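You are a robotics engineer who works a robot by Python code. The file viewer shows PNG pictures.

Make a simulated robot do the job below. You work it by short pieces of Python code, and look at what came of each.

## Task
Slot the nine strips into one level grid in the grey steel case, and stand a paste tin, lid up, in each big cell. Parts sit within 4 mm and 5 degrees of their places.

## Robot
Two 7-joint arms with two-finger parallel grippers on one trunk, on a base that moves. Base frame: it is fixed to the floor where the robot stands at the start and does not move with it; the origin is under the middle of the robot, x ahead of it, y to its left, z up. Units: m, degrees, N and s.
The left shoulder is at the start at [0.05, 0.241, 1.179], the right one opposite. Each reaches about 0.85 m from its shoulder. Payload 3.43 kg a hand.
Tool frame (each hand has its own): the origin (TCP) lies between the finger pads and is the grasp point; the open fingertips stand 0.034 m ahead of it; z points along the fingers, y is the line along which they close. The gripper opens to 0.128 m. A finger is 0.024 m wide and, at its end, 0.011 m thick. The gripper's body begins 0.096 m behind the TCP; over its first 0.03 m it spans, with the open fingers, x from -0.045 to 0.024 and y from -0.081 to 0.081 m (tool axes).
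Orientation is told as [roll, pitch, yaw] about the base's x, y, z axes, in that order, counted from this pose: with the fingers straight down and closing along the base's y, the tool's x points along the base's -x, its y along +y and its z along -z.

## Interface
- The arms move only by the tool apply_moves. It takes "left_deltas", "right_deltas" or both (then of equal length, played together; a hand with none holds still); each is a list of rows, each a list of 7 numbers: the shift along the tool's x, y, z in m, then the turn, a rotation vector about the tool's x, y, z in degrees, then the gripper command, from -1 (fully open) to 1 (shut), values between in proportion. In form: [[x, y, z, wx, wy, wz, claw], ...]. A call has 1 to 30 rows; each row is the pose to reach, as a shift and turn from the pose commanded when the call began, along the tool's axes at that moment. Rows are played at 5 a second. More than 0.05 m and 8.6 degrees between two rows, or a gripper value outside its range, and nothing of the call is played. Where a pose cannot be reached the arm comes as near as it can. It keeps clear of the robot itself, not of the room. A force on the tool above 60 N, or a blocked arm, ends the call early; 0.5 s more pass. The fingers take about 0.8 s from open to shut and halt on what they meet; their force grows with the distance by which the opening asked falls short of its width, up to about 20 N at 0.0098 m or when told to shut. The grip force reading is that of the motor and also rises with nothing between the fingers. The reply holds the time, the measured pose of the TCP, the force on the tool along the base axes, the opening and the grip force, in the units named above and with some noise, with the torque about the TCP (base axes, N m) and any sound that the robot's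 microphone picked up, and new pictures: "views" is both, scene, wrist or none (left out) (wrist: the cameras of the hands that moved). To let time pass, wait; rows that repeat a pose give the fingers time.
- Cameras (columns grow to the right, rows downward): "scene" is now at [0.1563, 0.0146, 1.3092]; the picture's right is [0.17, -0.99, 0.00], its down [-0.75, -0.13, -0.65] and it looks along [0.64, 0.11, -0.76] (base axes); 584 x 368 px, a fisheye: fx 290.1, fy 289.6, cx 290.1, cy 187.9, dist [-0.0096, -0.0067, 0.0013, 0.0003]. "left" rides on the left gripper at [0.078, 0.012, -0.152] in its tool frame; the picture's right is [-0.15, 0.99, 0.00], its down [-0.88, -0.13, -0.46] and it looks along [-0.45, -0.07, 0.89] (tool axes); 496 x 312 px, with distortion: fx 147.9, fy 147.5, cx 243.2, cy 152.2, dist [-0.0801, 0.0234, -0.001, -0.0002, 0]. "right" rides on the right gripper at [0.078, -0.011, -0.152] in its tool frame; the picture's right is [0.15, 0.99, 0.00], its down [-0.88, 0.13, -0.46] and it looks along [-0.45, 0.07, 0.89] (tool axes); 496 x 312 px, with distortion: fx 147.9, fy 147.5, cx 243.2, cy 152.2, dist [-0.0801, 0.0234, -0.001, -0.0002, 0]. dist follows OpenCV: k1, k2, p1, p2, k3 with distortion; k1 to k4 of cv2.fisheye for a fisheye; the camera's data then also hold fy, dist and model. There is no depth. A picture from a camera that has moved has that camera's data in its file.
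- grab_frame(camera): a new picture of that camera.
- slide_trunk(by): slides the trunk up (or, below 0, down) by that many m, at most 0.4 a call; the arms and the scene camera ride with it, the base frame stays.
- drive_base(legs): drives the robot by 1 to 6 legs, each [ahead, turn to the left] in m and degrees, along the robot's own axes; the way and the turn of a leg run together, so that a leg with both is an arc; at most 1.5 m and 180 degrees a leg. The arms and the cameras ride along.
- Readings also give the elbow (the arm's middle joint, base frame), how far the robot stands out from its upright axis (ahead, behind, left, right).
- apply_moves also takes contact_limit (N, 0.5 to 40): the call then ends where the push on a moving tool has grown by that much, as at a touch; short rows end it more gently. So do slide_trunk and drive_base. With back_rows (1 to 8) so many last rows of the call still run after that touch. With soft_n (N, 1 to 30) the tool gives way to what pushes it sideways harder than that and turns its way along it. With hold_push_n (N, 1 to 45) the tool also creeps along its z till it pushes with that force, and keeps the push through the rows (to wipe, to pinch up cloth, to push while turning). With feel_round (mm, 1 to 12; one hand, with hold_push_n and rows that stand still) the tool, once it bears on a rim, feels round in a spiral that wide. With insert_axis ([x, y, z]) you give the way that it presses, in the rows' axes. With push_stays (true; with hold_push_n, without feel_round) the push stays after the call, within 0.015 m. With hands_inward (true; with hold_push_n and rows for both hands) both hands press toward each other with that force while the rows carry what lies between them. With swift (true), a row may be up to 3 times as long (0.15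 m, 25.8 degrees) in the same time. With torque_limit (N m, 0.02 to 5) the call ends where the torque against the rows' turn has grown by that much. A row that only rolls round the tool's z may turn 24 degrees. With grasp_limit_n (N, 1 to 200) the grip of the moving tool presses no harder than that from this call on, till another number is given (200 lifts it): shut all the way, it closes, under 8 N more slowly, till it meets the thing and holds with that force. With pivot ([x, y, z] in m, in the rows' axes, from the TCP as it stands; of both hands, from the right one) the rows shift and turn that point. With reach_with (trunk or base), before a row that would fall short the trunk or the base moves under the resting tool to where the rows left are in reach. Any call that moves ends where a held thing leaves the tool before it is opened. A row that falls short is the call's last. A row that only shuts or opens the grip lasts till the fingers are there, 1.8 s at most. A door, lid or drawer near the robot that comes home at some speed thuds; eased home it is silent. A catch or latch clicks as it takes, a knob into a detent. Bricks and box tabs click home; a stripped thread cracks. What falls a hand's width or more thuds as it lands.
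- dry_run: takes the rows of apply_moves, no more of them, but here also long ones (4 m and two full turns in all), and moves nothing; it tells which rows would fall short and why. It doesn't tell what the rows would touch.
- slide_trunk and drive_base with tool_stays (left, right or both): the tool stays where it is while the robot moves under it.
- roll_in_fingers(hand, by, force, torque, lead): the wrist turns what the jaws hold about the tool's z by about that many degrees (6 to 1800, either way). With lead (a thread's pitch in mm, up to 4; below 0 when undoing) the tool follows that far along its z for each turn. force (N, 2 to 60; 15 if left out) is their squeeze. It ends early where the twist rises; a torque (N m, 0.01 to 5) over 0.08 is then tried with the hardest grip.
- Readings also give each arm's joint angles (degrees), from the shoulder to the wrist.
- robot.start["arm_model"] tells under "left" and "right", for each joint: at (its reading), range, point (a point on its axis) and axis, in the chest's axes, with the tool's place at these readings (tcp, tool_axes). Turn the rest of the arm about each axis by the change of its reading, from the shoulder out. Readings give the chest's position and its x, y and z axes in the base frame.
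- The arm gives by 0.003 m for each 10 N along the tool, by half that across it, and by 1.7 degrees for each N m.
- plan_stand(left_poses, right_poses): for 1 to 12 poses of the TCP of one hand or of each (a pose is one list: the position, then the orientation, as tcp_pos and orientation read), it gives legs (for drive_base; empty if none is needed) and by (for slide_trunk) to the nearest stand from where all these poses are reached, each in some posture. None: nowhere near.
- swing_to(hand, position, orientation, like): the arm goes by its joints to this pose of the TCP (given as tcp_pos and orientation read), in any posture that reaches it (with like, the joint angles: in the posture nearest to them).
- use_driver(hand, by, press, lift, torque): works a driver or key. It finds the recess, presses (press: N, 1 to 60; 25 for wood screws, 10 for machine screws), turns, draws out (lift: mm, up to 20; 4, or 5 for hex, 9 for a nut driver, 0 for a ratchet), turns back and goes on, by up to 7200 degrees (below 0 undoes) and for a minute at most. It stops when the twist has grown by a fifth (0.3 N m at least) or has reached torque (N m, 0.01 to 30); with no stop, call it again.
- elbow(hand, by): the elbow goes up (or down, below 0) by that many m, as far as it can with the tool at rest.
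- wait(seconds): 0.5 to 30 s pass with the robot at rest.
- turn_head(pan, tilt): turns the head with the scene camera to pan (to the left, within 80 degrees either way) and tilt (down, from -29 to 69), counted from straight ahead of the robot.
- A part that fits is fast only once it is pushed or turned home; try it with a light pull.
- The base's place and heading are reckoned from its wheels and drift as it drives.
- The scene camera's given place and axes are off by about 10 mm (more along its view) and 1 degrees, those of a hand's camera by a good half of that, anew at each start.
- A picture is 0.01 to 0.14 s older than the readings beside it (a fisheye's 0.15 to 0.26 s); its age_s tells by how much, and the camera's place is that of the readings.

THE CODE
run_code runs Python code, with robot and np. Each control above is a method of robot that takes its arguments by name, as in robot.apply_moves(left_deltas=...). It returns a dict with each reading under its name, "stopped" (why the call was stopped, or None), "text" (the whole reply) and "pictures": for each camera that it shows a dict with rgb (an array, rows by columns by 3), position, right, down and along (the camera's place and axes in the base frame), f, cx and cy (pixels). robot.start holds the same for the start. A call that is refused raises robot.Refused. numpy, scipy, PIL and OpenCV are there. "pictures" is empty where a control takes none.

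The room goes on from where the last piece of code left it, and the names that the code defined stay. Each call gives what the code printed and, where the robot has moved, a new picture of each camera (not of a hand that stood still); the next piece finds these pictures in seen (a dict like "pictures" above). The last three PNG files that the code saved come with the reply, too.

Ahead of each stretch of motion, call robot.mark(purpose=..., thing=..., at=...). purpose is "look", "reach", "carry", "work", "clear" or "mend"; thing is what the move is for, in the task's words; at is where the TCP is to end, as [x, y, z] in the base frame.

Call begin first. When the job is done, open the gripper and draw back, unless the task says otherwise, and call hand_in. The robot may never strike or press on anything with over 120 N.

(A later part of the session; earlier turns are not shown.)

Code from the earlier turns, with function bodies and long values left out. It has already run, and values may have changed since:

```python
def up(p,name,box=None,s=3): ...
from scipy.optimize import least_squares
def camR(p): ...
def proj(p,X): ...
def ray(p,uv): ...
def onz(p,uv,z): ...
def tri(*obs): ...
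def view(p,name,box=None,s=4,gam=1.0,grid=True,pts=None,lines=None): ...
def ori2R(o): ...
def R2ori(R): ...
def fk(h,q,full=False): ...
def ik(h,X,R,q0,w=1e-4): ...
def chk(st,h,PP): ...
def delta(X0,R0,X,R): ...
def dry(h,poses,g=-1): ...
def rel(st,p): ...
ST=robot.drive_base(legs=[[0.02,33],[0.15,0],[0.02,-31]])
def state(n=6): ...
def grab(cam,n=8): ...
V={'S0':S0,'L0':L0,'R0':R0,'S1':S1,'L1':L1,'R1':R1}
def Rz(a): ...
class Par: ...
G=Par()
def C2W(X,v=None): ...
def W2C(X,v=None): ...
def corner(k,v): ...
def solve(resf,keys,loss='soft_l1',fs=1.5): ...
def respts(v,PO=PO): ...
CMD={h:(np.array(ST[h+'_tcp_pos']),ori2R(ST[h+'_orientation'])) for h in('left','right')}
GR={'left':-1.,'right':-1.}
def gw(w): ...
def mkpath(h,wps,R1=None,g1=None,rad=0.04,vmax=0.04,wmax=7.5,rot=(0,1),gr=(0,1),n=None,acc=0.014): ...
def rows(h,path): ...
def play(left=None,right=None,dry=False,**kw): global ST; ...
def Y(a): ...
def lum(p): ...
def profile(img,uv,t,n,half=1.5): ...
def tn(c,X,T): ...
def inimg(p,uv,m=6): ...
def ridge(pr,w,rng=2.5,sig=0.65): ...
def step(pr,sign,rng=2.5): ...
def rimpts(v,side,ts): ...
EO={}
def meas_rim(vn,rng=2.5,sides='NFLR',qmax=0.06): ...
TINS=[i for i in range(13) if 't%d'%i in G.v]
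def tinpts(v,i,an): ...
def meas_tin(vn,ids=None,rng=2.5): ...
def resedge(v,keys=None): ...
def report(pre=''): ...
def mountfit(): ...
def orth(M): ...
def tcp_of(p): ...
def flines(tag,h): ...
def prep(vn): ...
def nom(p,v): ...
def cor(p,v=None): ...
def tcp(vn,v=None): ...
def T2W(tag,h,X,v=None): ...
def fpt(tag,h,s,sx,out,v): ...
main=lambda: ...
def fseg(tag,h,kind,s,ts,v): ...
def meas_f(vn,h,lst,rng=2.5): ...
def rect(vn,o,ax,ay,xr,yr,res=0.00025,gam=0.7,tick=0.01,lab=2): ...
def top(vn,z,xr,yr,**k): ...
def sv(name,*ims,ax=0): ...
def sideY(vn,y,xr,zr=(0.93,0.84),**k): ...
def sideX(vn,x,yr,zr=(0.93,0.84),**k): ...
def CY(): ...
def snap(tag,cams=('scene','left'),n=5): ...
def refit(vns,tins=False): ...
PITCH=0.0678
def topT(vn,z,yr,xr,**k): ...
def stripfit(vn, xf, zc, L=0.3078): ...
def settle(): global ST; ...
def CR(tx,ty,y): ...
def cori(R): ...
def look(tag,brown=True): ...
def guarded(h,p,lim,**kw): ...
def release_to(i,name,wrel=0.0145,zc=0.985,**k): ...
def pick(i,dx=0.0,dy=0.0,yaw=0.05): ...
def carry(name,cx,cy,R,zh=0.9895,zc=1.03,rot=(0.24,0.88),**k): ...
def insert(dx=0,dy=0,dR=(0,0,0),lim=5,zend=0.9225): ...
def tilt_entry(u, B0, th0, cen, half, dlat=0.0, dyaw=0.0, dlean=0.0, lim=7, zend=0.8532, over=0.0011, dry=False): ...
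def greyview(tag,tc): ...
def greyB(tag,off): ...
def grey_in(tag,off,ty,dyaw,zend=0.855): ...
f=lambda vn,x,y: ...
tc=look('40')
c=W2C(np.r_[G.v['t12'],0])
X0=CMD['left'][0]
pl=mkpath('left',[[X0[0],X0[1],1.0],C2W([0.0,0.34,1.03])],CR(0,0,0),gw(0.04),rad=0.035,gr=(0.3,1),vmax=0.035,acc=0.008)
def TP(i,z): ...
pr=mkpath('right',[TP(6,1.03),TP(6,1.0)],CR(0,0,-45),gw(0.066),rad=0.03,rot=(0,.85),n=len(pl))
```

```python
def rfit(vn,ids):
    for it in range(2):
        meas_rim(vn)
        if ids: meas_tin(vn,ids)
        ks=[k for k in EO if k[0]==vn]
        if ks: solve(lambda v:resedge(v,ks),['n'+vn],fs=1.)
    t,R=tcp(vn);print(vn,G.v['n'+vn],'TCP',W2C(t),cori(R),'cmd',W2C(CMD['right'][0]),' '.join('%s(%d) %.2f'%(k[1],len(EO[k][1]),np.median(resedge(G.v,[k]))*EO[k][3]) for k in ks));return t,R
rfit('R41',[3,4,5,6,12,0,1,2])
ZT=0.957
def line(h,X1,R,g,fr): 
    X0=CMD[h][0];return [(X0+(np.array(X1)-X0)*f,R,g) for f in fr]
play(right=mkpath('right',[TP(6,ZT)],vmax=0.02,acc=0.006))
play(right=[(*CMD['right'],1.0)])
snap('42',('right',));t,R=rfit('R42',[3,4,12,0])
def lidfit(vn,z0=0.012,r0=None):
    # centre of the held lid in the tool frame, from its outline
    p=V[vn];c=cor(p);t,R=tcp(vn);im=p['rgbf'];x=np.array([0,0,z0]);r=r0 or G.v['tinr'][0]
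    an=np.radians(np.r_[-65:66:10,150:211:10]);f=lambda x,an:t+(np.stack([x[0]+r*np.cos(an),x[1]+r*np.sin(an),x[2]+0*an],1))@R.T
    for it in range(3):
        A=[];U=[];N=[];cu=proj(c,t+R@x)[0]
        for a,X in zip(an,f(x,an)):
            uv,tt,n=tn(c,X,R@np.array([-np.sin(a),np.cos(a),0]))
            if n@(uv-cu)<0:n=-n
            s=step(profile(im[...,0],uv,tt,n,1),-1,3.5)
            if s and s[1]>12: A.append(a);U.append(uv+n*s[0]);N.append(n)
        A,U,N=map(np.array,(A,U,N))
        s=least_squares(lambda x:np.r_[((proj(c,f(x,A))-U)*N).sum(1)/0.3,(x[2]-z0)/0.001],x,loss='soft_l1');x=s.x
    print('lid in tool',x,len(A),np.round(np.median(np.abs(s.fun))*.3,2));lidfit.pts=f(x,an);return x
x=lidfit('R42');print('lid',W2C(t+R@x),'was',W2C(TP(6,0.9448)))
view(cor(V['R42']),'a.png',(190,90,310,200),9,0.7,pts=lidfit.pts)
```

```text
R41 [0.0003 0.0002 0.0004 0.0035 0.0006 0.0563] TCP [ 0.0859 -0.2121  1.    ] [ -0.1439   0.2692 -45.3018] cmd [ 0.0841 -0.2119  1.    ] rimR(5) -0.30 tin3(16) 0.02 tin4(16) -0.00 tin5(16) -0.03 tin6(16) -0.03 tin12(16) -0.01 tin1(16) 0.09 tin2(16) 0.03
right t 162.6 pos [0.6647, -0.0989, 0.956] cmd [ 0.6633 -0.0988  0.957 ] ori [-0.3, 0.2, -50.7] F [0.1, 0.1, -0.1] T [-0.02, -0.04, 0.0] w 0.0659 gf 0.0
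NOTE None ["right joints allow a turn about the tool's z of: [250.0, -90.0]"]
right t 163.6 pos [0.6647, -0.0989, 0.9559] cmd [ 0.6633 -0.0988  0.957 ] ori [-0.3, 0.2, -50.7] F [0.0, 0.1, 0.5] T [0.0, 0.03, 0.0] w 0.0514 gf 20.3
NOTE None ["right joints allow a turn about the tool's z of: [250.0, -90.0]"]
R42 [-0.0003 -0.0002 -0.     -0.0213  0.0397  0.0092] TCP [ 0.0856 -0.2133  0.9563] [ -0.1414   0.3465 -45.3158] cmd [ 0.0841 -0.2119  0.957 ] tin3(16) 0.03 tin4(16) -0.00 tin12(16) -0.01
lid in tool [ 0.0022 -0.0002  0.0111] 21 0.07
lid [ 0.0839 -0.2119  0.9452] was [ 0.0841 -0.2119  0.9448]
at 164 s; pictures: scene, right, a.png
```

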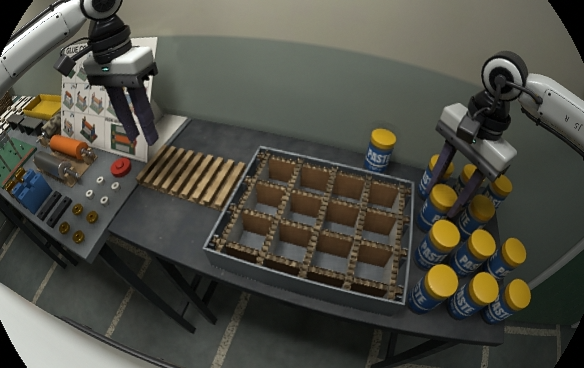

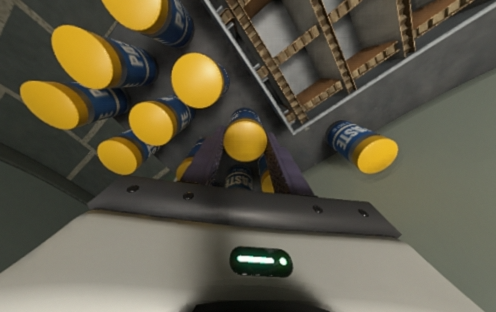

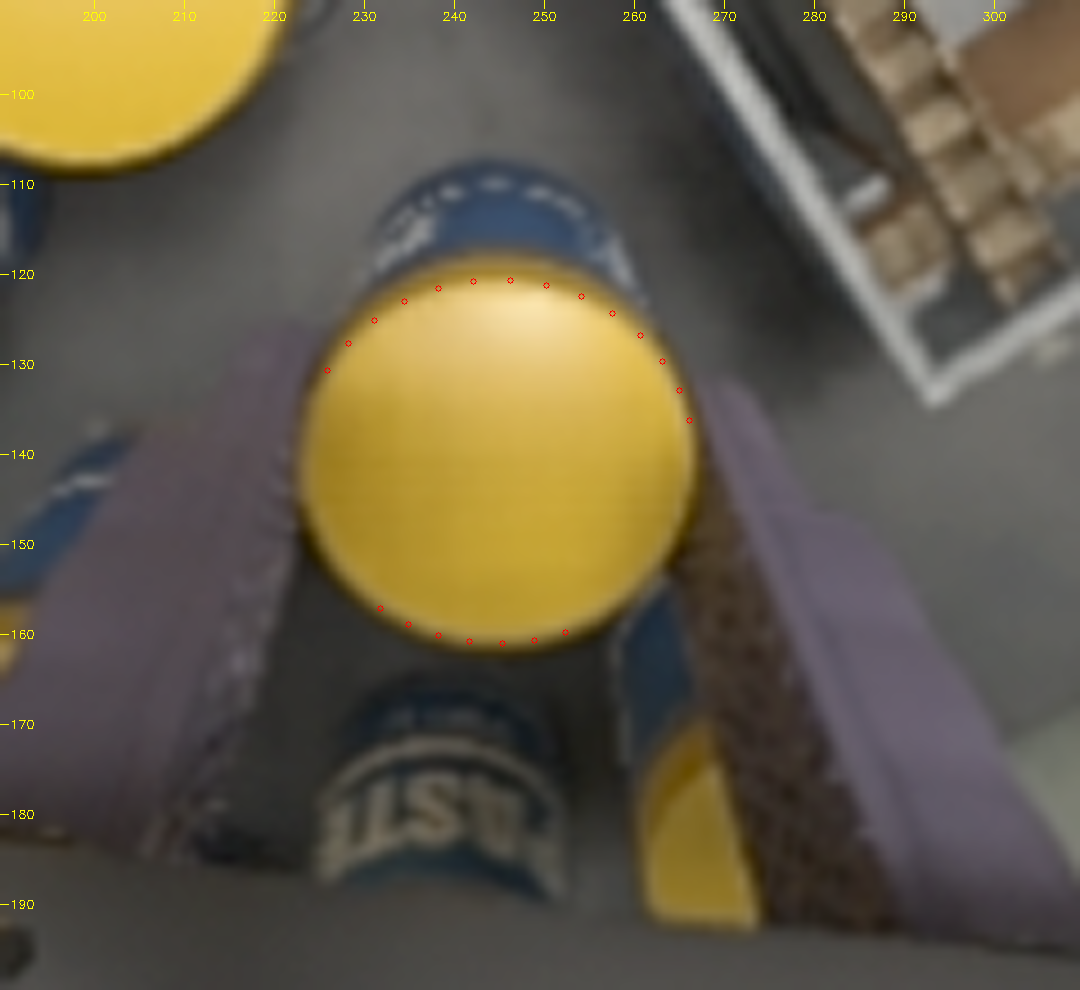

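```python
HT=0.093
def cell(r,c): return np.array([(1-r)*PITCH,(1.5-c)*PITCH-0.0005,0])
LEFT=set(TINS)-{6};PLACED=[]
HELD={}
def hold(vn,x):
    t,R=tcp(vn);a=R.T@np.array([0,0,-1.]);HELD.update(lid=x,axis=a,bot=x+HT*a,Rerr=CMD['right'][1].T@R)
hold('R42',x)
def clearance(p):
    obs=[TP(i,0)[:2] for i in LEFT]+[C2W(c)[:2] for c in PLACED];X0,R0=CMD['right'];P=[X0+R0@HELD['bot']]+[X+R@HELD['bot'] for X,R,g in p];m=1;mr=1
    for a,b in zip(P[:-1],P[1:]):
        for f in np.linspace(0,1,5):
            q=a+(b-a)*f
            if q[2]<0.956 and obs: m=min(m,min(np.linalg.norm(q[:2]-o) for o in obs)-0.053)
            c=W2C(q);d=np.hypot(max(abs(c[0])-0.1255,0),max(abs(c[1])-0.1595,0))
            if d<0.0265+0.006 and np.linalg.norm(q[:2]-P[-1][:2])>0.0025: mr=min(mr,q[2]-0.916)
    return m,mr
def tin_carry(name,cl,zb=0.936,yaw=-45,err=(0,0),via=None,dry=False):
    X0,R0=CMD['right'];R=Rz(yaw-cori(R0)[2])@R0 if abs(yaw-cori(R0)[2])>1 else R0
    off=R@HELD['Rerr']@HELD['bot'];tg=C2W(cl+[-err[0],-err[1],0.9205])-off;zc=zb-off[2]
    w=[[X0[0],X0[1],zc]]+([np.r_[(C2W(np.r_[via,0])-off)[:2],zc]] if via is not None else [])+[[tg[0],tg[1],zc],tg+[0,0,0.001]]
    p=mkpath('right',w,R,rad=[0.025]+([0.04] if via is not None else [])+[0.02],rot=(0.3,0.85),vmax=0.032,acc=0.008)+[(tg,R,1.0)]
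    m,mr=clearance(p);d=play(right=p,dry=True);print(len(p),'clear of tins %.3f, of the rim %.3f'%(m,mr),d)
    if dry or m<0.009 or mr<0.005 or 'every row' not in d: return False
    robot.mark(purpose="carry",thing=name,at=[float(tg[0]),float(tg[1]),0.96])
    play(right=p);return not ST['stopped']
def tin_check(tag,cl):
    snap(tag,('scene','right'));t,R=rfit('R'+tag,[i for i in (12,3,0,9,6) if i in LEFT]);x=lidfit('R'+tag,HELD['lid'][2])
    b=W2C(t+R@(x+HT*HELD['axis']));print('bottom',b,'off',(b-cl)[:2]*1000,'lid moved',(x-HELD['lid'])*1000);return b
cl=cell(0,0)
if tin_carry("first paste tin",cl,err=(0.0007,-0.0007)):
    b=tin_check('43',cl)
    ring=lambda b:C2W(b+0.0265*np.stack([np.cos(np.arange(24)*np.pi/12),np.sin(np.arange(24)*np.pi/12),np.zeros(24)],1))
    view(cor(V['S43']),'a.png',(240,100,330,200),9,0.7,pts=ring(b))
    sv('b.png',top('R43',0.914,(-0.04,0.135),(0.17,0.0),res=.00025))
```

```text
16 clear of tins 0.030, of the rim 0.014 every row is in reach
right t 167.1 pos [0.6795, 0.2125, 1.022] cmd [0.677  0.2137 1.0246] ori [-0.3, 0.2, -50.7] F [-0.4, -0.4, -3.2] T [-0.01, -0.04, 0.02] w 0.0514 gf 20.3
NOTE None ["right joints allow a turn about the tool's z of: [240.0, -100.0]"]
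R43 [-0.0001  0.0001  0.0005 -0.0676  0.0413 -0.0201] TCP [0.0718 0.1    1.0229] [ -0.2169   0.3725 -45.3576] cmd [0.0688 0.1005 1.0246] rimL(8) -0.16 rimR(11) 0.10 tin0(16) -0.05
lid in tool [ 0.002  -0.0002  0.0112] 21 0.05
bottom [0.0702 0.1011 0.9187] off [ 2.3649 -0.0795] lid moved [-0.1972 -0.0128  0.1389]
at 167 s; pictures: scene, right, a.png, b.png
```

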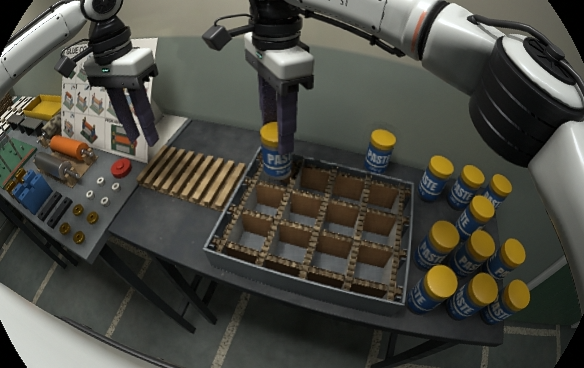

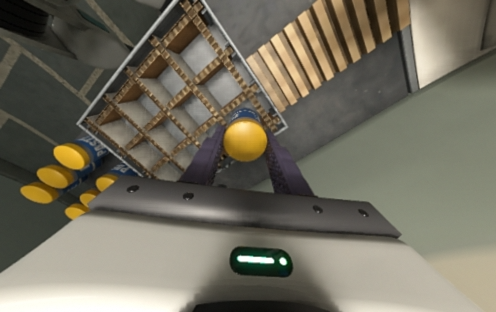

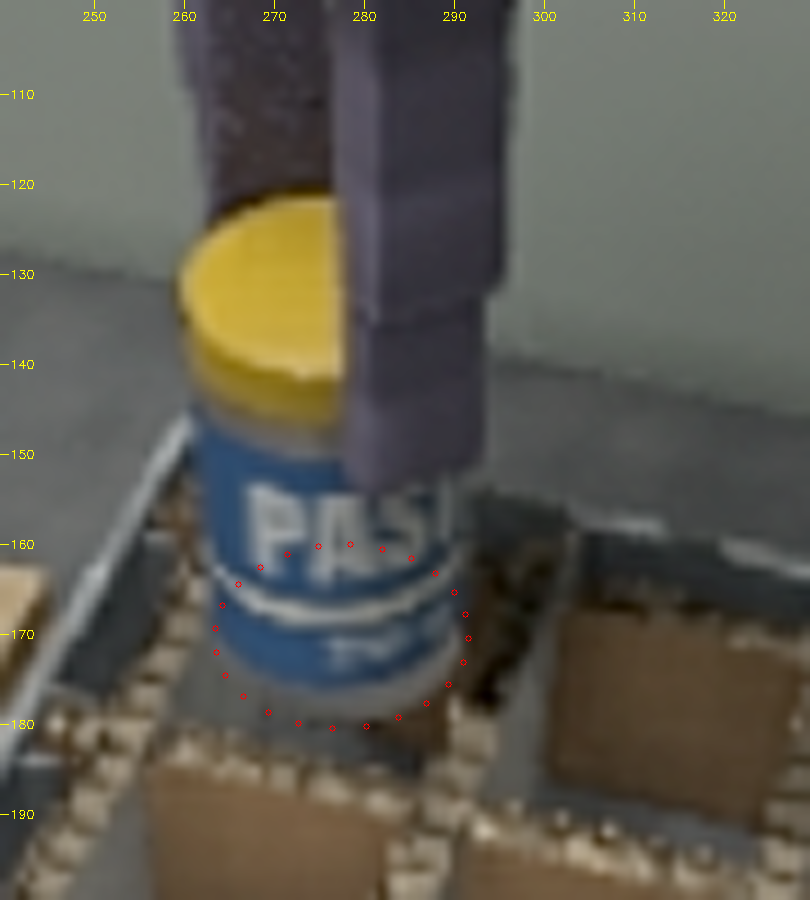

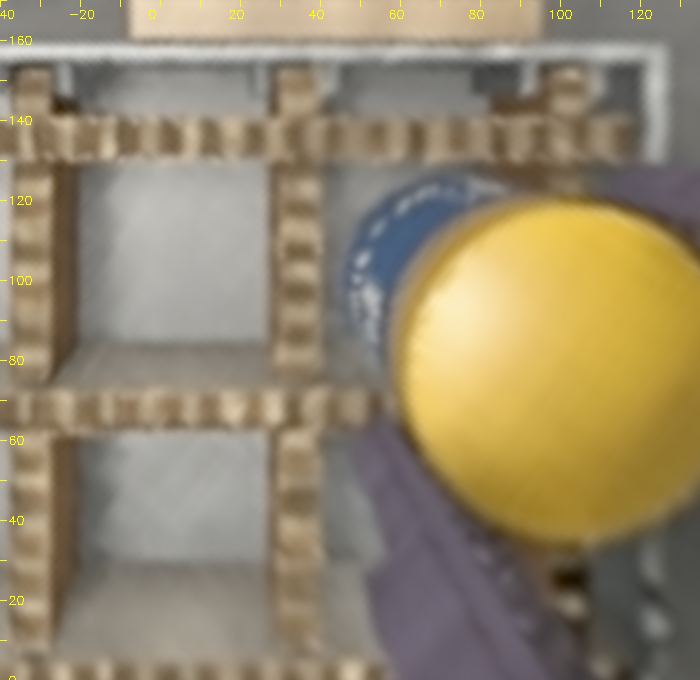

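```python
def tin_down(b,cl,extra=(0,0),lim=6):
    X,R=CMD['right'];d=np.r_[(cl-b)[:2]+extra,0];c=W2C(X)+d;dz=b[2]-0.8535
    ds=[0.001,0.003]+list(np.arange(0.007,dz-0.004,0.0049))+[dz-0.002,dz]
    return guarded('right',[(C2W(c-[0,0,z]),R,1.0) for z in ds],lim)
tin_down(b,cl,extra=(-0.0007,0))
snap('44',('scene','right'));t,R=rfit('R44',[]);x=lidfit('R44',HELD['lid'][2]);print('lid',W2C(t+R@x))
view(cor(V['S44']),'a.png',(240,110,330,210),9,0.7)
```

```text
right t 170.6 pos [0.6778, 0.2134, 0.9589] cmd [0.674  0.214  0.9594] ori [-0.3, 0.2, -50.7] F [-1.4, -0.4, 1.2] T [-0.04, -0.02, 0.03] w 0.0514 gf 19.7
NOTE None ["right joints allow a turn about the tool's z of: [240.0, -100.0]"]
R44 [-0.     -0.0002 -0.     -0.0217  0.0008  0.0153] TCP [0.0689 0.0997 0.9595] [ -0.1444   0.3413 -45.384 ] cmd [0.0658 0.1006 0.9594] rimL(8) 0.08
lid in tool [ 0.0021 -0.0002  0.0109] 21 0.05
lid [0.0672 0.101  0.9486]
at 171 s; pictures: scene, right, a.png
```

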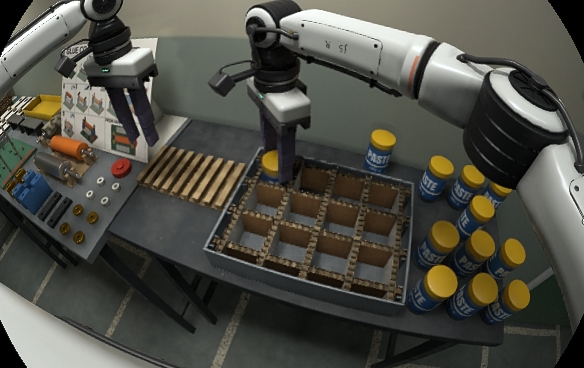

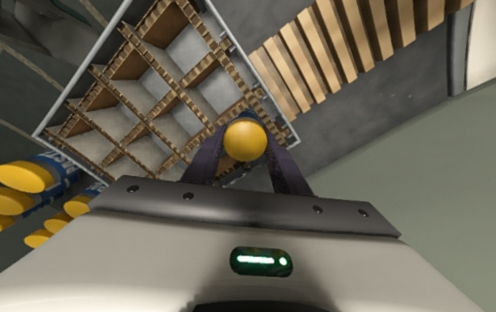

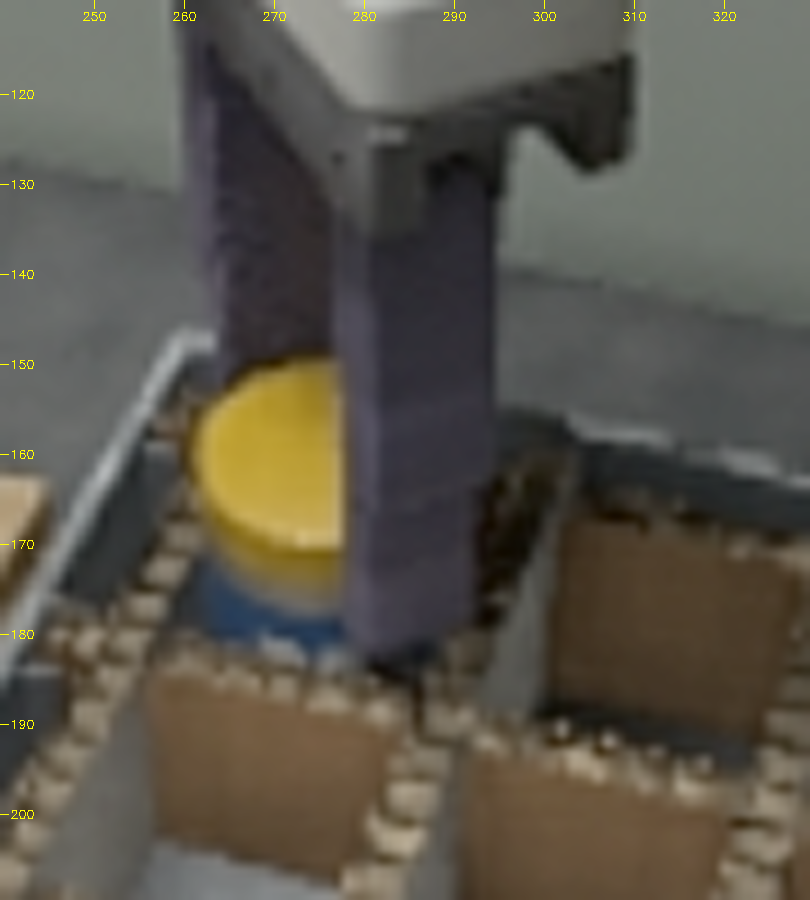

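```python
NM="first second third fourth fifth sixth seventh eighth ninth tenth eleventh twelfth".split()
def tin_next(cl_done,i,tag,R=None,w=0.068,err=(0.0012,-0.0008),zt=ZT):
    PLACED.append(cl_done);X0=CMD['right'][0];R=CR(0,0,-45) if R is None else R
    tg=TP(i,zt)-C2W([err[0],err[1],0])+C2W([0,0,0])
    g0=GR['right'];GR['right']=gw(0.062)
    p=mkpath('right',[[X0[0],X0[1],1.017],[tg[0],tg[1],1.017],tg],R,gw(w),rad=0.026,rot=(0.2,0.8),gr=(0.2,0.4),vmax=0.036,acc=0.008)
    GR['right']=g0;d=play(right=p,dry=True);print(len(p),d)
    if 'every row' not in d: PLACED.pop();return False
    robot.mark(purpose="clear",thing=NM[len(PLACED)-1]+" paste tin",at=[float(X0[0]),float(X0[1]),1.0])
    play(right=[(*CMD['right'],gw(0.062))])
    robot.mark(purpose="reach",thing=NM[len(PLACED)]+" paste tin",at=[float(v) for v in tg])
    play(right=p)
    if ST['stopped'] or np.linalg.norm(ST['right_force'])>4: return False
    play(right=[(*CMD['right'],1.0)]);LEFT.discard(i)
    snap(tag,('right',));t,Rr=rfit('R'+tag,[k for k in LEFT if np.linalg.norm(TP(k,0)-TP(i,0))<0.13])
    x=lidfit('R'+tag,t[2]-0.9448);print('lid',W2C(t+Rr@x),'was',W2C(TP(i,0.9448)));hold('R'+tag,x)
    return 0.049<ST['right_gripper_width']<0.054 and abs(x[0])<0.006
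def tin_views(tag,b,cl):
    sv('b.png',top('R'+tag,0.914,(cl[0]-0.085,cl[0]+0.085),(cl[1]+0.07,cl[1]-0.07),res=.00025))
if tin_next(cl,3,'45'):
    cl=cell(1,0)
    if tin_carry("second paste tin",cl,err=(0.002,-0.0007)): b=tin_check('46',cl);tin_views('46',b,cl)
```

```text
15 every row is in reach
right t 171.8 pos [0.6777, 0.2135, 0.959] cmd [0.674  0.214  0.9594] ori [-0.3, 0.2, -50.7] F [0.0, -0.2, -1.2] T [-0.01, 0.01, 0.0] w 0.0624 gf 0.0
NOTE None ["right joints allow a turn about the tool's z of: [240.0, -100.0]"]
right t 175.2 pos [0.5815, -0.091, 0.9558] cmd [ 0.5785 -0.0898  0.957 ] ori [-0.2, 0.2, -50.7] F [-0.7, -0.4, 0.0] T [-0.02, -0.02, -0.02] w 0.0675 gf 0.1
NOTE None ["right joints allow a turn about the tool's z of: [230.0, -110.0]"]
right t 176.5 pos [0.5814, -0.091, 0.9558] cmd [ 0.5785 -0.0898  0.957 ] ori [-0.1, 0.1, -50.6] F [0.3, -0.5, -0.6] T [0.01, -0.01, -0.02] w 0.0513 gf 19.8
NOTE None ["right joints allow a turn about the tool's z of: [230.0, -110.0]"]
R45 [-0.0002  0.0004 -0.      0.0506  0.0195 -0.0224] TCP [ 0.0012 -0.2113  0.956 ] [  0.0312   0.1691 -45.2732] cmd [-0.0012 -0.2107  0.957 ] rimR(6) -0.22 tin0(16) 0.07 tin1(16) 0.02
lid in tool [ 0.0007 -0.0001  0.0107] 21 0.07
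lid [ 0.0005 -0.2109  0.9452] was [ 0.     -0.2115  0.9448]
16 clear of tins 0.016, of the rim 0.014 every row is in reach
right t 180.2 pos [0.6107, 0.2204, 1.0223] cmd [0.6072 0.2211 1.0242] ori [-0.1, 0.1, -50.6] F [-0.3, 0.1, -2.6] T [0.01, 0.01, -0.01] w 0.0514 gf 19.5
NOTE None ["right joints allow a turn about the tool's z of: [230.0, -110.0]"]
R46 [-0.0001 -0.      0.     -0.0149  0.0202 -0.0138] TCP [0.0013 0.1012 1.0225] [ -0.0457   0.1874 -45.2555] cmd [-0.0014  0.1015  1.0242] rimF(4) 0.06 rimL(13) 0.01 rimR(8) 0.10 tin0(12) 0.03
lid in tool [ 0.0008 -0.0002  0.0116] 16 0.05
bottom [0.0005 0.1015 0.9179] off [0.4857 0.3133] lid moved [ 0.0888 -0.0474  0.9076]
at 180 s; pictures: scene, right, b.png
```

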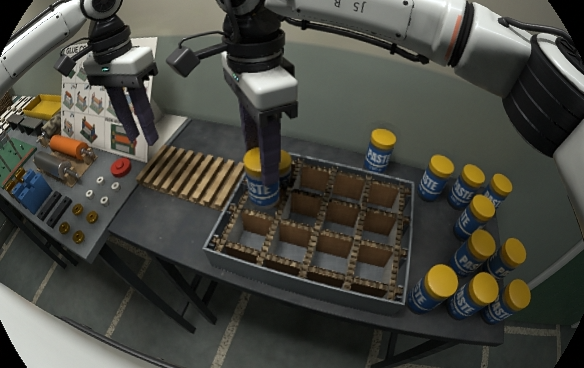

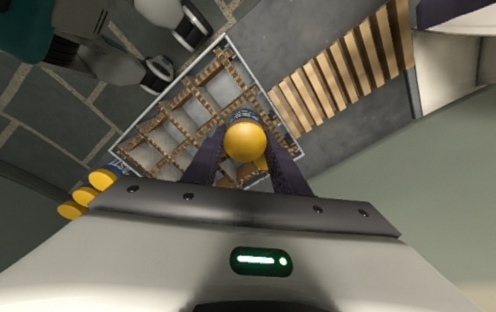

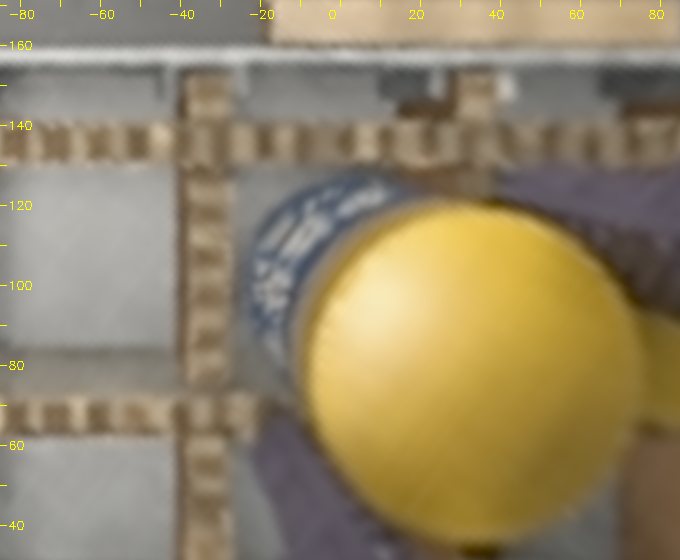

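```python
def standing():
    z=ST['right_tcp_pos'][2]-HELD['lid'][2]-HT;print('tin bottom z %.4f, Fz %.1f'%(z,ST['right_force'][2]));return z<0.8585
def finish(b,cl):
    if np.abs((b-cl)[:2]).max()>0.004: return False
    tin_down(b,cl,extra=(-0.0002,0));return standing()
def one(i,r,c,tag,err=(0.0024,-0.0005),perr=(0.002,-0.0008),pick={},**k):
    global cl,b
    if not tin_next(cl,i,tag+'a',err=perr,**pick): return False
    cl=cell(r,c)
    if not tin_carry(NM[len(PLACED)]+" paste tin",cl,err=err,**k): return False
    b=tin_check(tag+'b',cl);tin_views(tag+'b',b,cl)
    return finish(b,cl)
print(finish(b,cl) and one(0,2,0,'47'))
```

```text
right t 184.1 pos [0.6094, 0.2205, 0.9604] cmd [0.6065 0.2209 0.9598] ori [-0.1, 0.1, -50.6] F [0.5, -0.2, -2.0] T [-0.02, 0.02, 0.0] w 0.0514 gf 19.6
NOTE stopped in row 15 (right hand): the force on the tool changed by as much as was asked; the commanded pose now lies on the row's line, as far along as the tool got ["right joints allow a turn about the tool's z of: [230.0, -120.0]", "stopped in row 15 (right hand): the force on the tool changed by as much as was asked; the commanded pose now lies on the row's line, as far along as the tool got"]
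tin bottom z 0.8567, Fz -2.0
15 every row is in reach
right t 184.6 pos [0.6095, 0.2206, 0.9605] cmd [0.6065 0.2209 0.9604] ori [-0.1, 0.1, -50.6] F [-0.3, -0.3, -0.5] T [-0.01, -0.02, 0.0] w 0.0623 gf 0.1
NOTE None ["right joints allow a turn about the tool's z of: [230.0, -120.0]"]
right t 188.1 pos [0.4938, -0.0769, 0.9592] cmd [ 0.4923 -0.0772  0.957 ] ori [0.0, 0.0, -50.6] F [0.0, -0.5, -0.6] T [0.02, 0.02, -0.02] w 0.0675 gf 0.1
NOTE None ["right joints allow a turn about the tool's z of: [220.0, -120.0]"]
right t 189.3 pos [0.4936, -0.0767, 0.958] cmd [ 0.4923 -0.0772  0.957 ] ori [0.1, -0.2, -50.5] F [-0.1, -1.0, 0.1] T [0.0, -0.04, 0.0] w 0.0513 gf 19.7
NOTE None ["right joints allow a turn about the tool's z of: [220.0, -120.0]"]
R47a [ 0.0004 -0.      0.0001 -0.0026 -0.0465 -0.015 ] TCP [-0.0861 -0.2058  0.9575] [ -0.0335  -0.1593 -45.2146] cmd [-0.0882 -0.2062  0.957 ] rimN(8) -0.09
lid in tool [-0.     -0.0001  0.0127] 21 0.08
lid [-0.0861 -0.2059  0.9448] was [-0.0862 -0.207   0.9448]
16 clear of tins 0.017, of the rim 0.014 every row is in reach
right t 191.3 pos [0.5055, 0.0107, 1.0436] cmd [0.5387 0.2278 1.0262] ori [-0.1, 0.0, -50.7] F [-0.4, 0.0, 0.6] T [0.04, 0.02, -0.02] w 0.0 gf 10.3
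NOTE stopped in row 8 (right hand): the held thing left the tool; the commanded pose is now the measured one ["right joints allow a turn about the tool's z of: [250.0, -130.0]", 'stopped in row 8 (right hand): the held thing left the tool; the commanded pose is now the measured one']
False
at 191 s; pictures: scene, right
```

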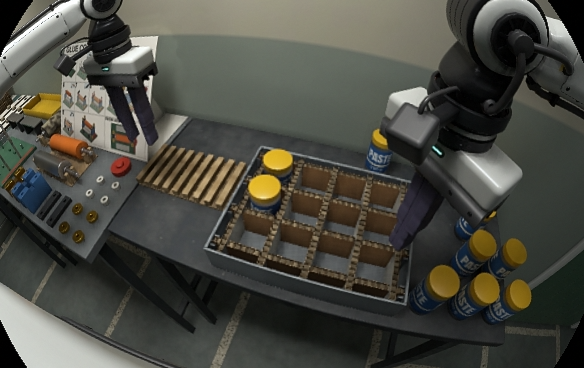

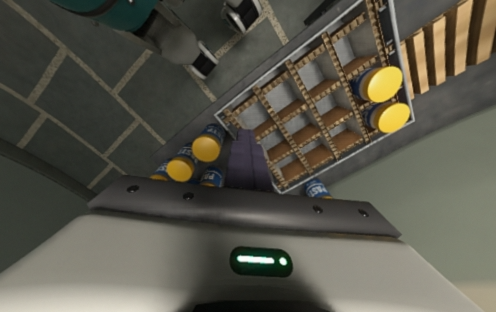

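```python
print(ST['text'])
snap('48',('scene','right','left'));refit(['S48','L48']);rfit('R48',[1,2])
pts=np.vstack([tinpts(G.v,i,np.arange(16)*np.pi/8) for i in (0,1,2,4,5)])
view(cor(V['S48']),'a.png',(380,220,550,330),8,0.7,pts=pts)
view(cor(V['R48']),'b.png',(150,100,280,200),9,0.7,pts=pts)
view(cor(V['R47a']),'c.png',(190,90,310,200),9,0.7)
```

```text
time: 191.3
left_tcp_pos: [0.6311, 0.4552, 1.0296]
left_orientation: [-0.1, 0.0, -5.4]
left_force: [0.5, -0.6, 0.0]
left_wrist_torque: [0.0, 0.01, 0.02]
left_gripper_width: 0.039
left_grip_force: 0.1
left_joint angles: [104.1, 60.2, -93.6, 93.8, 97.7, -98.1, 27.1]
left_elbow: [0.3702, 0.5986, 1.2201]
right_tcp_pos: [0.5055, 0.0107, 1.0436]
right_orientation: [-0.1, 0.0, -50.7]
right_force: [-0.4, 0.0, 0.6]
right_wrist_torque: [0.04, 0.02, -0.02]
right_gripper_width: 0.0
right_grip_force: 10.3
right_joint angles: [106.5, 32.1, -87.6, 119.8, -72.1, 92.9, -39.5]
right_elbow: [0.4894, -0.2894, 1.2617]
right joints allow a turn about the tool's z of: [250.0, -130.0]
trunk travel left (down, up): [-0.352, 0.049]
robot x, y, heading: [0.1674, 0.096, 1.6]
stands out: [0.52, 0.28, 0.561, 0.448]
chest position: [0.1659, 0.0932, 1.1796]
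chest axes: [[0.9997, 0.0257, 0.0005], [-0.0257, 0.9997, 0.0016], [-0.0004, -0.0016, 1.0]]
head pan, tilt: [9.6, 49.2]
stopped in row 8 (right hand): the held thing left the tool; the commanded pose is now the measured one
S48 [ 0.0004  0.0008 -0.0003  0.1465 -0.0055  0.1348] rimN(23) -0.12 rimF(18) 0.09 rimL(4) 0.11 rimR(6) -0.55
L48 [-0.0004  0.0004  0.0002 -0.0495  0.0342 -0.0691] rimN(11) 0.11 rimF(21) -0.08 rimL(24) -0.11 rimR(12) 0.16
R48 [ 0.0003 -0.0003 -0.     -0.0402 -0.0337 -0.0173] TCP [-0.0821 -0.1174  1.0437] [ -0.1819   0.0524 -45.3861] cmd [-0.0832 -0.1174  1.0436] rimN(18) -0.10 rimF(20) 0.02 rimR(5) 0.09 tin1(16) -0.17
at 191 s; pictures: a.png, b.png, c.png
```

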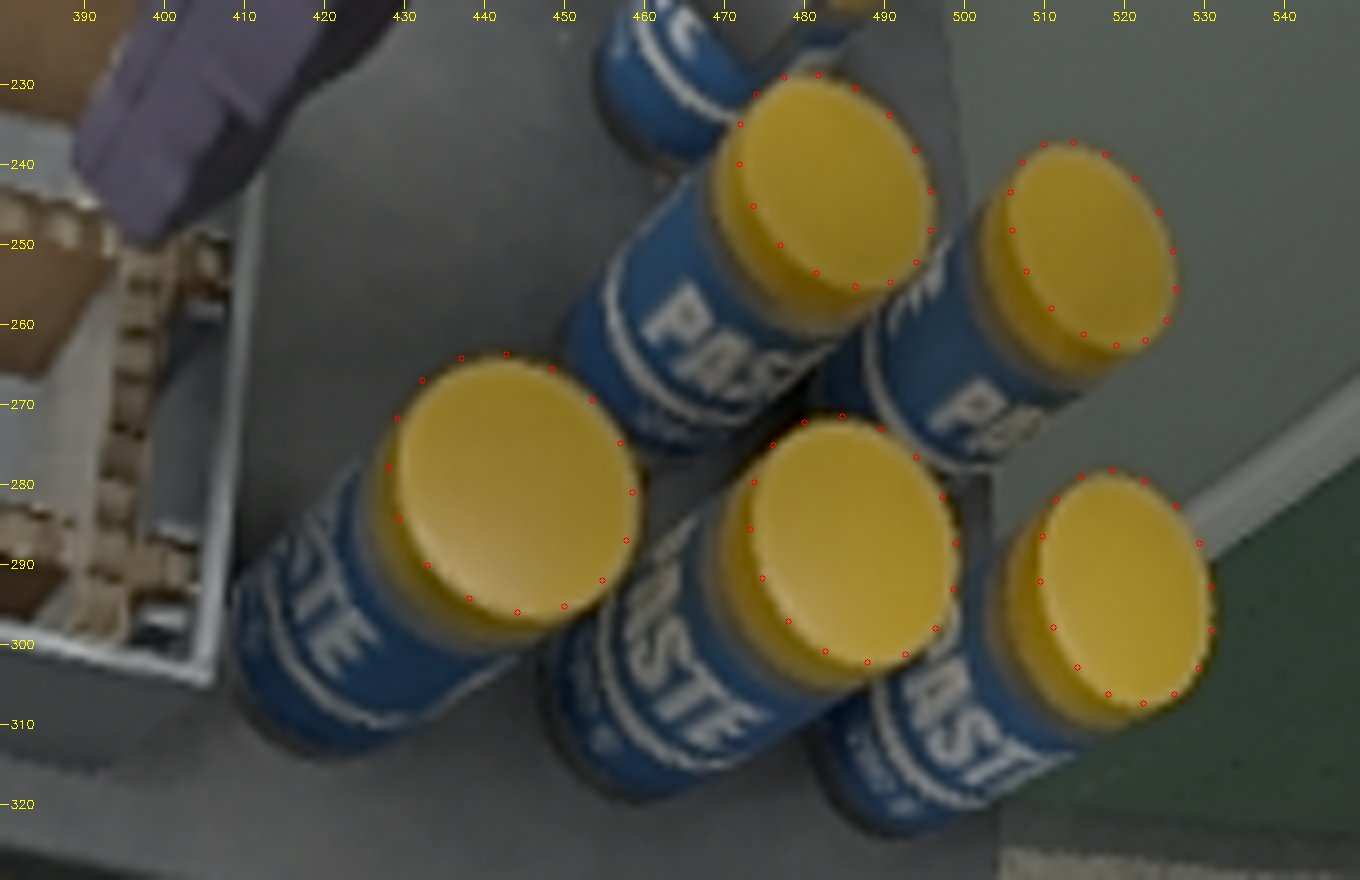

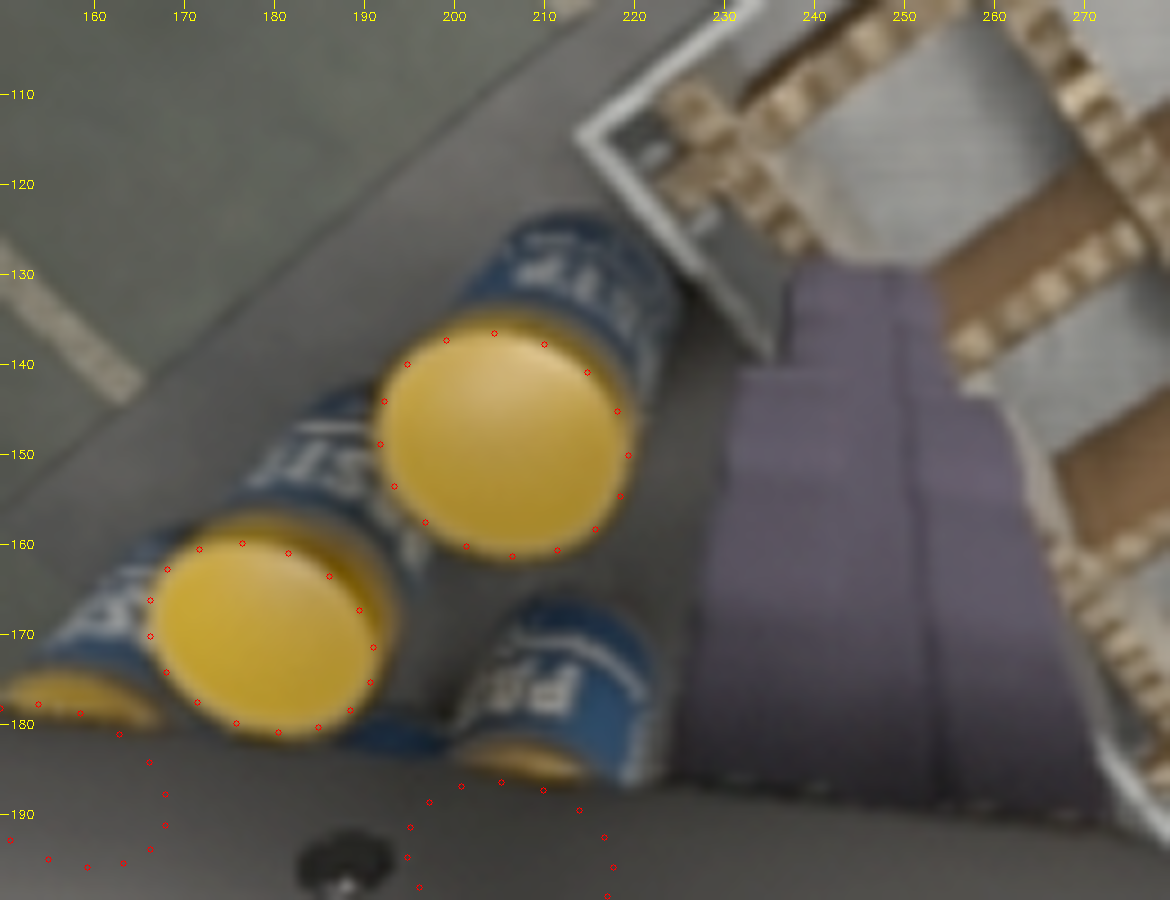

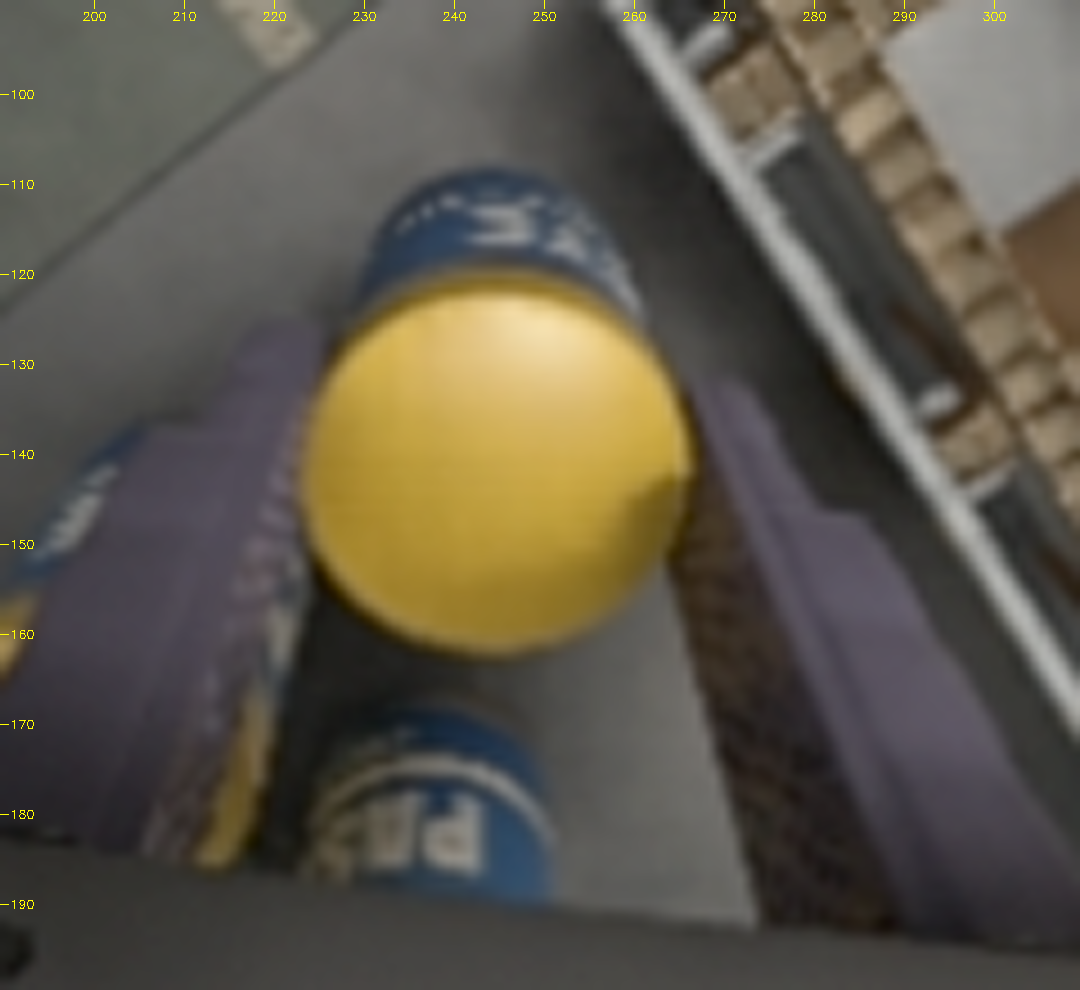

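```python
for k in [k for k in EO if k[0] in('S48',)]: EO.pop(k)
meas_tin('R48',[0]);solve(lambda v:resedge(v,[('R48','tin0')]),['t0'],fs=1.);print(W2C(TP(0,0)))
ZT=0.9495
def grip_tin(i,tag):
    if ST['stopped'] or np.linalg.norm(ST['right_force'])>4: return False
    play(right=[(*CMD['right'],1.0)]);LEFT.discard(i)
    snap(tag,('right',));t,Rr=rfit('R'+tag,[k for k in LEFT if np.linalg.norm(TP(k,0)-TP(i,0))<0.13])
    x=lidfit('R'+tag,t[2]-0.9448);print('lid',W2C(t+Rr@x),'was',W2C(TP(i,0.9448)));hold('R'+tag,x)
    return 0.049<ST['right_gripper_width']<0.054 and abs(x[0])<0.006
def tin_carry(name,cl,zb=0.934,yaw=-45,err=(0,0),via=None,dry=False):
    X0,R0=CMD['right'];R=Rz(yaw-cori(R0)[2])@R0 if abs(yaw-cori(R0)[2])>1 else R0
    off=R@HELD['Rerr']@HELD['bot'];tg=C2W(cl+[-err[0],-err[1],0.9215])-off;zc=zb-off[2]
    w=[[X0[0],X0[1],zc]]+([np.r_[(C2W(np.r_[via,0])-off)[:2],zc]] if via is not None else [])+[[tg[0],tg[1],zc],tg+[0,0,0.001]]
    pre=[(X0+[0,0,z],R0,1.0) for z in(0.001,0.004)];CMD['right']=(pre[-1][0],R0)
    p=pre+mkpath('right',w,R,rad=[0.025]+([0.04] if via is not None else [])+[0.02],rot=(0.3,0.85),vmax=0.03,acc=0.008)+[(tg,R,1.0)]
    CMD['right']=(X0,R0)
    m,mr=clearance(p);d=play(right=p,dry=True);print(len(p),'clear of tins %.3f, of the rim %.3f'%(m,mr),d)
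    if dry or m<0.009 or mr<0.005 or 'every row' not in d: return False
    robot.mark(purpose="carry",thing=name,at=[float(tg[0]),float(tg[1]),0.953])
    play(right=p);return not ST['stopped']
tg=TP(0,ZT)-C2W([0.0015,0.0,0])+C2W([0,0,0])
robot.mark(purpose="mend",thing="third paste tin",at=[float(v) for v in tg])
p=mkpath('right',[[tg[0],tg[1],1.035],tg],CR(0,0,-45),gw(0.068),rad=0.035,gr=(0,0.05),vmax=0.022,acc=0.008);print(len(p),[round(q[0][2],3) for q in p])
play(right=p)
if grip_tin(0,'49'):
    cl=cell(2,0)
    if tin_carry("third paste tin",cl,err=(0.0022,-0.0005)): b=tin_check('50',cl);tin_views('50',b,cl)
```

```text
[-0.0866 -0.2071  0.    ]
10 [np.float64(1.043), np.float64(1.042), np.float64(1.04), np.float64(1.038), np.float64(1.029), np.float64(1.01), np.float64(0.988), np.float64(0.967), np.float64(0.954), np.float64(0.95)]
right t 193.8 pos [0.4933, -0.0762, 0.9496] cmd [ 0.4923 -0.0782  0.9495] ori [-0.1, 0.0, -50.1] F [-0.4, -0.2, -0.7] T [0.01, 0.0, -0.02] w 0.0682 gf 0.0
NOTE None ["right joints allow a turn about the tool's z of: [220.0, -120.0]"]
right t 195.0 pos [0.4933, -0.0764, 0.9493] cmd [ 0.4923 -0.0782  0.9495] ori [-0.1, 0.0, -50.1] F [0.7, -0.3, -0.3] T [-0.04, -0.01, 0.01] w 0.0513 gf 20.8
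NOTE None ["right joints allow a turn about the tool's z of: [220.0, -120.0]"]
R49 [-0.0001  0.     -0.      0.0002  0.015   0.01  ] TCP [-0.0873 -0.2058  0.9491] [ -0.0925   0.0742 -44.7767] cmd [-0.0881 -0.2071  0.9495] rimN(7) 0.02
lid in tool [-0.0014 -0.0001  0.0036] 21 0.07
lid [-0.0863 -0.2069  0.9454] was [-0.0866 -0.2071  0.9448]
19 clear of tins 0.017, of the rim 0.013 every row is in reach
right t 199.1 pos [0.538, 0.2298, 1.0145] cmd [0.538  0.2288 1.0181] ori [-0.1, 0.0, -50.1] F [-0.5, 0.5, -1.8] T [0.01, 0.02, -0.02] w 0.0513 gf 20.0
NOTE None ["right joints allow a turn about the tool's z of: [220.0, -130.0]"]
R50 [-0.0006 -0.0002 -0.     -0.0209  0.0784 -0.0331] TCP [-0.0708  0.1037  1.0153] [ -0.0792   0.1288 -44.7847] cmd [-0.071   0.1028  1.0181] rimN(24) 0.11 rimL(13) -0.01
lid in tool [-0.0015 -0.0001  0.0035] 20 0.05
bottom [-0.07    0.1026  0.9188] off [-2.1753  1.3956] lid moved [-0.0086 -0.0075 -0.1632]
at 199 s; pictures: scene, right, b.png
```

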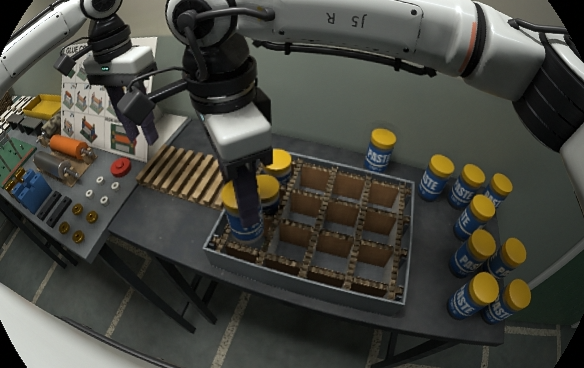

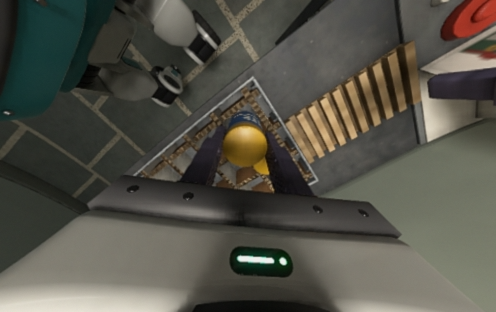

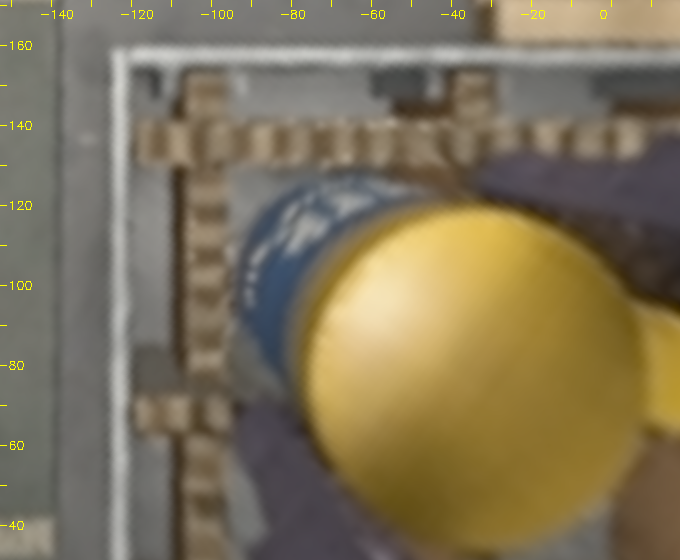

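```python
def tin_next(cl_done,i,tag,R=None,w=0.068,err=(0.0012,-0.0008),zt=None,shift=(0,0,0)):
    PLACED.append(cl_done);X0=CMD['right'][0];R=CR(0,0,-45) if R is None else R
    tg=TP(i,zt or ZT)-C2W([err[0],err[1],0])+C2W(shift)
    g0=GR['right'];GR['right']=gw(0.062)
    p=mkpath('right',[[X0[0],X0[1],1.017],[tg[0],tg[1],1.017],tg],R,gw(w),rad=0.026,rot=(0.2,0.75),gr=(0.2,0.4),vmax=0.036,acc=0.008)
    GR['right']=g0;d=play(right=p,dry=True);print(len(p),d)
    if 'every row' not in d: PLACED.pop();return False
    robot.mark(purpose="clear",thing=NM[len(PLACED)-1]+" paste tin",at=[float(X0[0]),float(X0[1]),1.0])
    play(right=[(*CMD['right'],gw(0.062))])
    robot.mark(purpose="reach",thing=NM[len(PLACED)]+" paste tin",at=[float(v) for v in tg])
    play(right=p)
    return grip_tin(i,tag)
print(finish(b,cl) and one(9,0,1,'51',err=(0.0024,-0.0006),pick=dict(R=CR(0,0,-28)),via=(0.075,-0.12)))
```

```text
right t 202.5 pos [0.5399, 0.2273, 0.9531] cmd [0.5399 0.2273 0.9528] ori [-0.1, 0.0, -50.1] F [-0.6, -0.6, 2.0] T [-0.04, 0.05, -0.04] w 0.0513 gf 19.8
NOTE None ["right joints allow a turn about the tool's z of: [220.0, -130.0]"]
tin bottom z 0.8565, Fz 2.0
17 every row is in reach
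right t 203.3 pos [0.5388, 0.2274, 0.9497] cmd [0.5399 0.2273 0.9528] ori [-0.1, 0.0, -50.1] F [0.6, -0.2, 0.9] T [0.02, -0.01, 0.01] w 0.0618 gf 0.1
NOTE None ["right joints allow a turn about the tool's z of: [220.0, -130.0]"]
right t 207.1 pos [0.7462, -0.1047, 0.9506] cmd [ 0.7448 -0.1061  0.9495] ori [-0.1, -0.1, -33.2] F [0.5, 0.3, -0.3] T [-0.02, -0.01, -0.02] w 0.0681 gf 0.1
NOTE None ["right joints allow a turn about the tool's z of: [280.0, -60.0]"]
right t 208.3 pos [0.7463, -0.1047, 0.9505] cmd [ 0.7448 -0.1061  0.9495] ori [0.0, -0.2, -33.2] F [-0.4, 0.3, -0.7] T [0.0, -0.01, 0.02] w 0.0507 gf 19.8
NOTE None ["right joints allow a turn about the tool's z of: [280.0, -60.0]"]
R51a [ 0.0002 -0.0001 -0.0001 -0.002  -0.0139  0.0112] TCP [ 0.1679 -0.211   0.9504] [ -0.1427  -0.176  -27.946 ] cmd [ 0.1659 -0.2116  0.9495] rimR(6) 0.00 tin7(16) 0.06
lid in tool [-0.0001  0.0001  0.0046] 21 0.19
lid [ 0.1681 -0.211   0.9458] was [ 0.1679 -0.2124  0.9448]
18 clear of tins 0.014, of the rim 0.013 every row is in reach
right t 212.2 pos [0.6685, 0.1486, 1.0165] cmd [0.6673 0.1478 1.0191] ori [-0.3, -0.1, -50.4] F [0.1, 0.2, -1.8] T [0.03, 0.02, 0.02] w 0.0507 gf 20.2
NOTE None ["right joints allow a turn about the tool's z of: [240.0, -100.0]"]
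R51b [-0.0001  0.0001 -0.0001  0.0162  0.0194 -0.0075] TCP [0.0661 0.0353 1.017 ] [ -0.2892   0.2308 -45.0451] cmd [0.0653 0.034  1.0191] rimF(3) 0.22 rimR(11) -0.01
lid in tool [-0.0004  0.      0.0047] 21 0.17
bottom [0.0659 0.0348 0.9193] off [-1.944   1.4182] lid moved [-0.3155 -0.0214  0.1302]
right t 216.2 pos [0.6704, 0.147, 0.9533] cmd [0.6689 0.1462 0.9532] ori [-0.3, -0.1, -50.4] F [0.0, 0.0, -2.4] T [0.02, 0.02, 0.03] w 0.0507 gf 19.8
NOTE stopped in row 16 (right hand): the force on the tool changed by as much as was asked; the commanded pose now lies on the row's line, as far along as the tool got ["right joints allow a turn about the tool's z of: [240.0, -100.0]", "stopped in row 16 (right hand): the force on the tool changed by as much as was asked; the commanded pose now lies on the row's line, as far along as the tool got"]
tin bottom z 0.8557, Fz -2.4
True
at 216 s; pictures: scene, right, b.png
```

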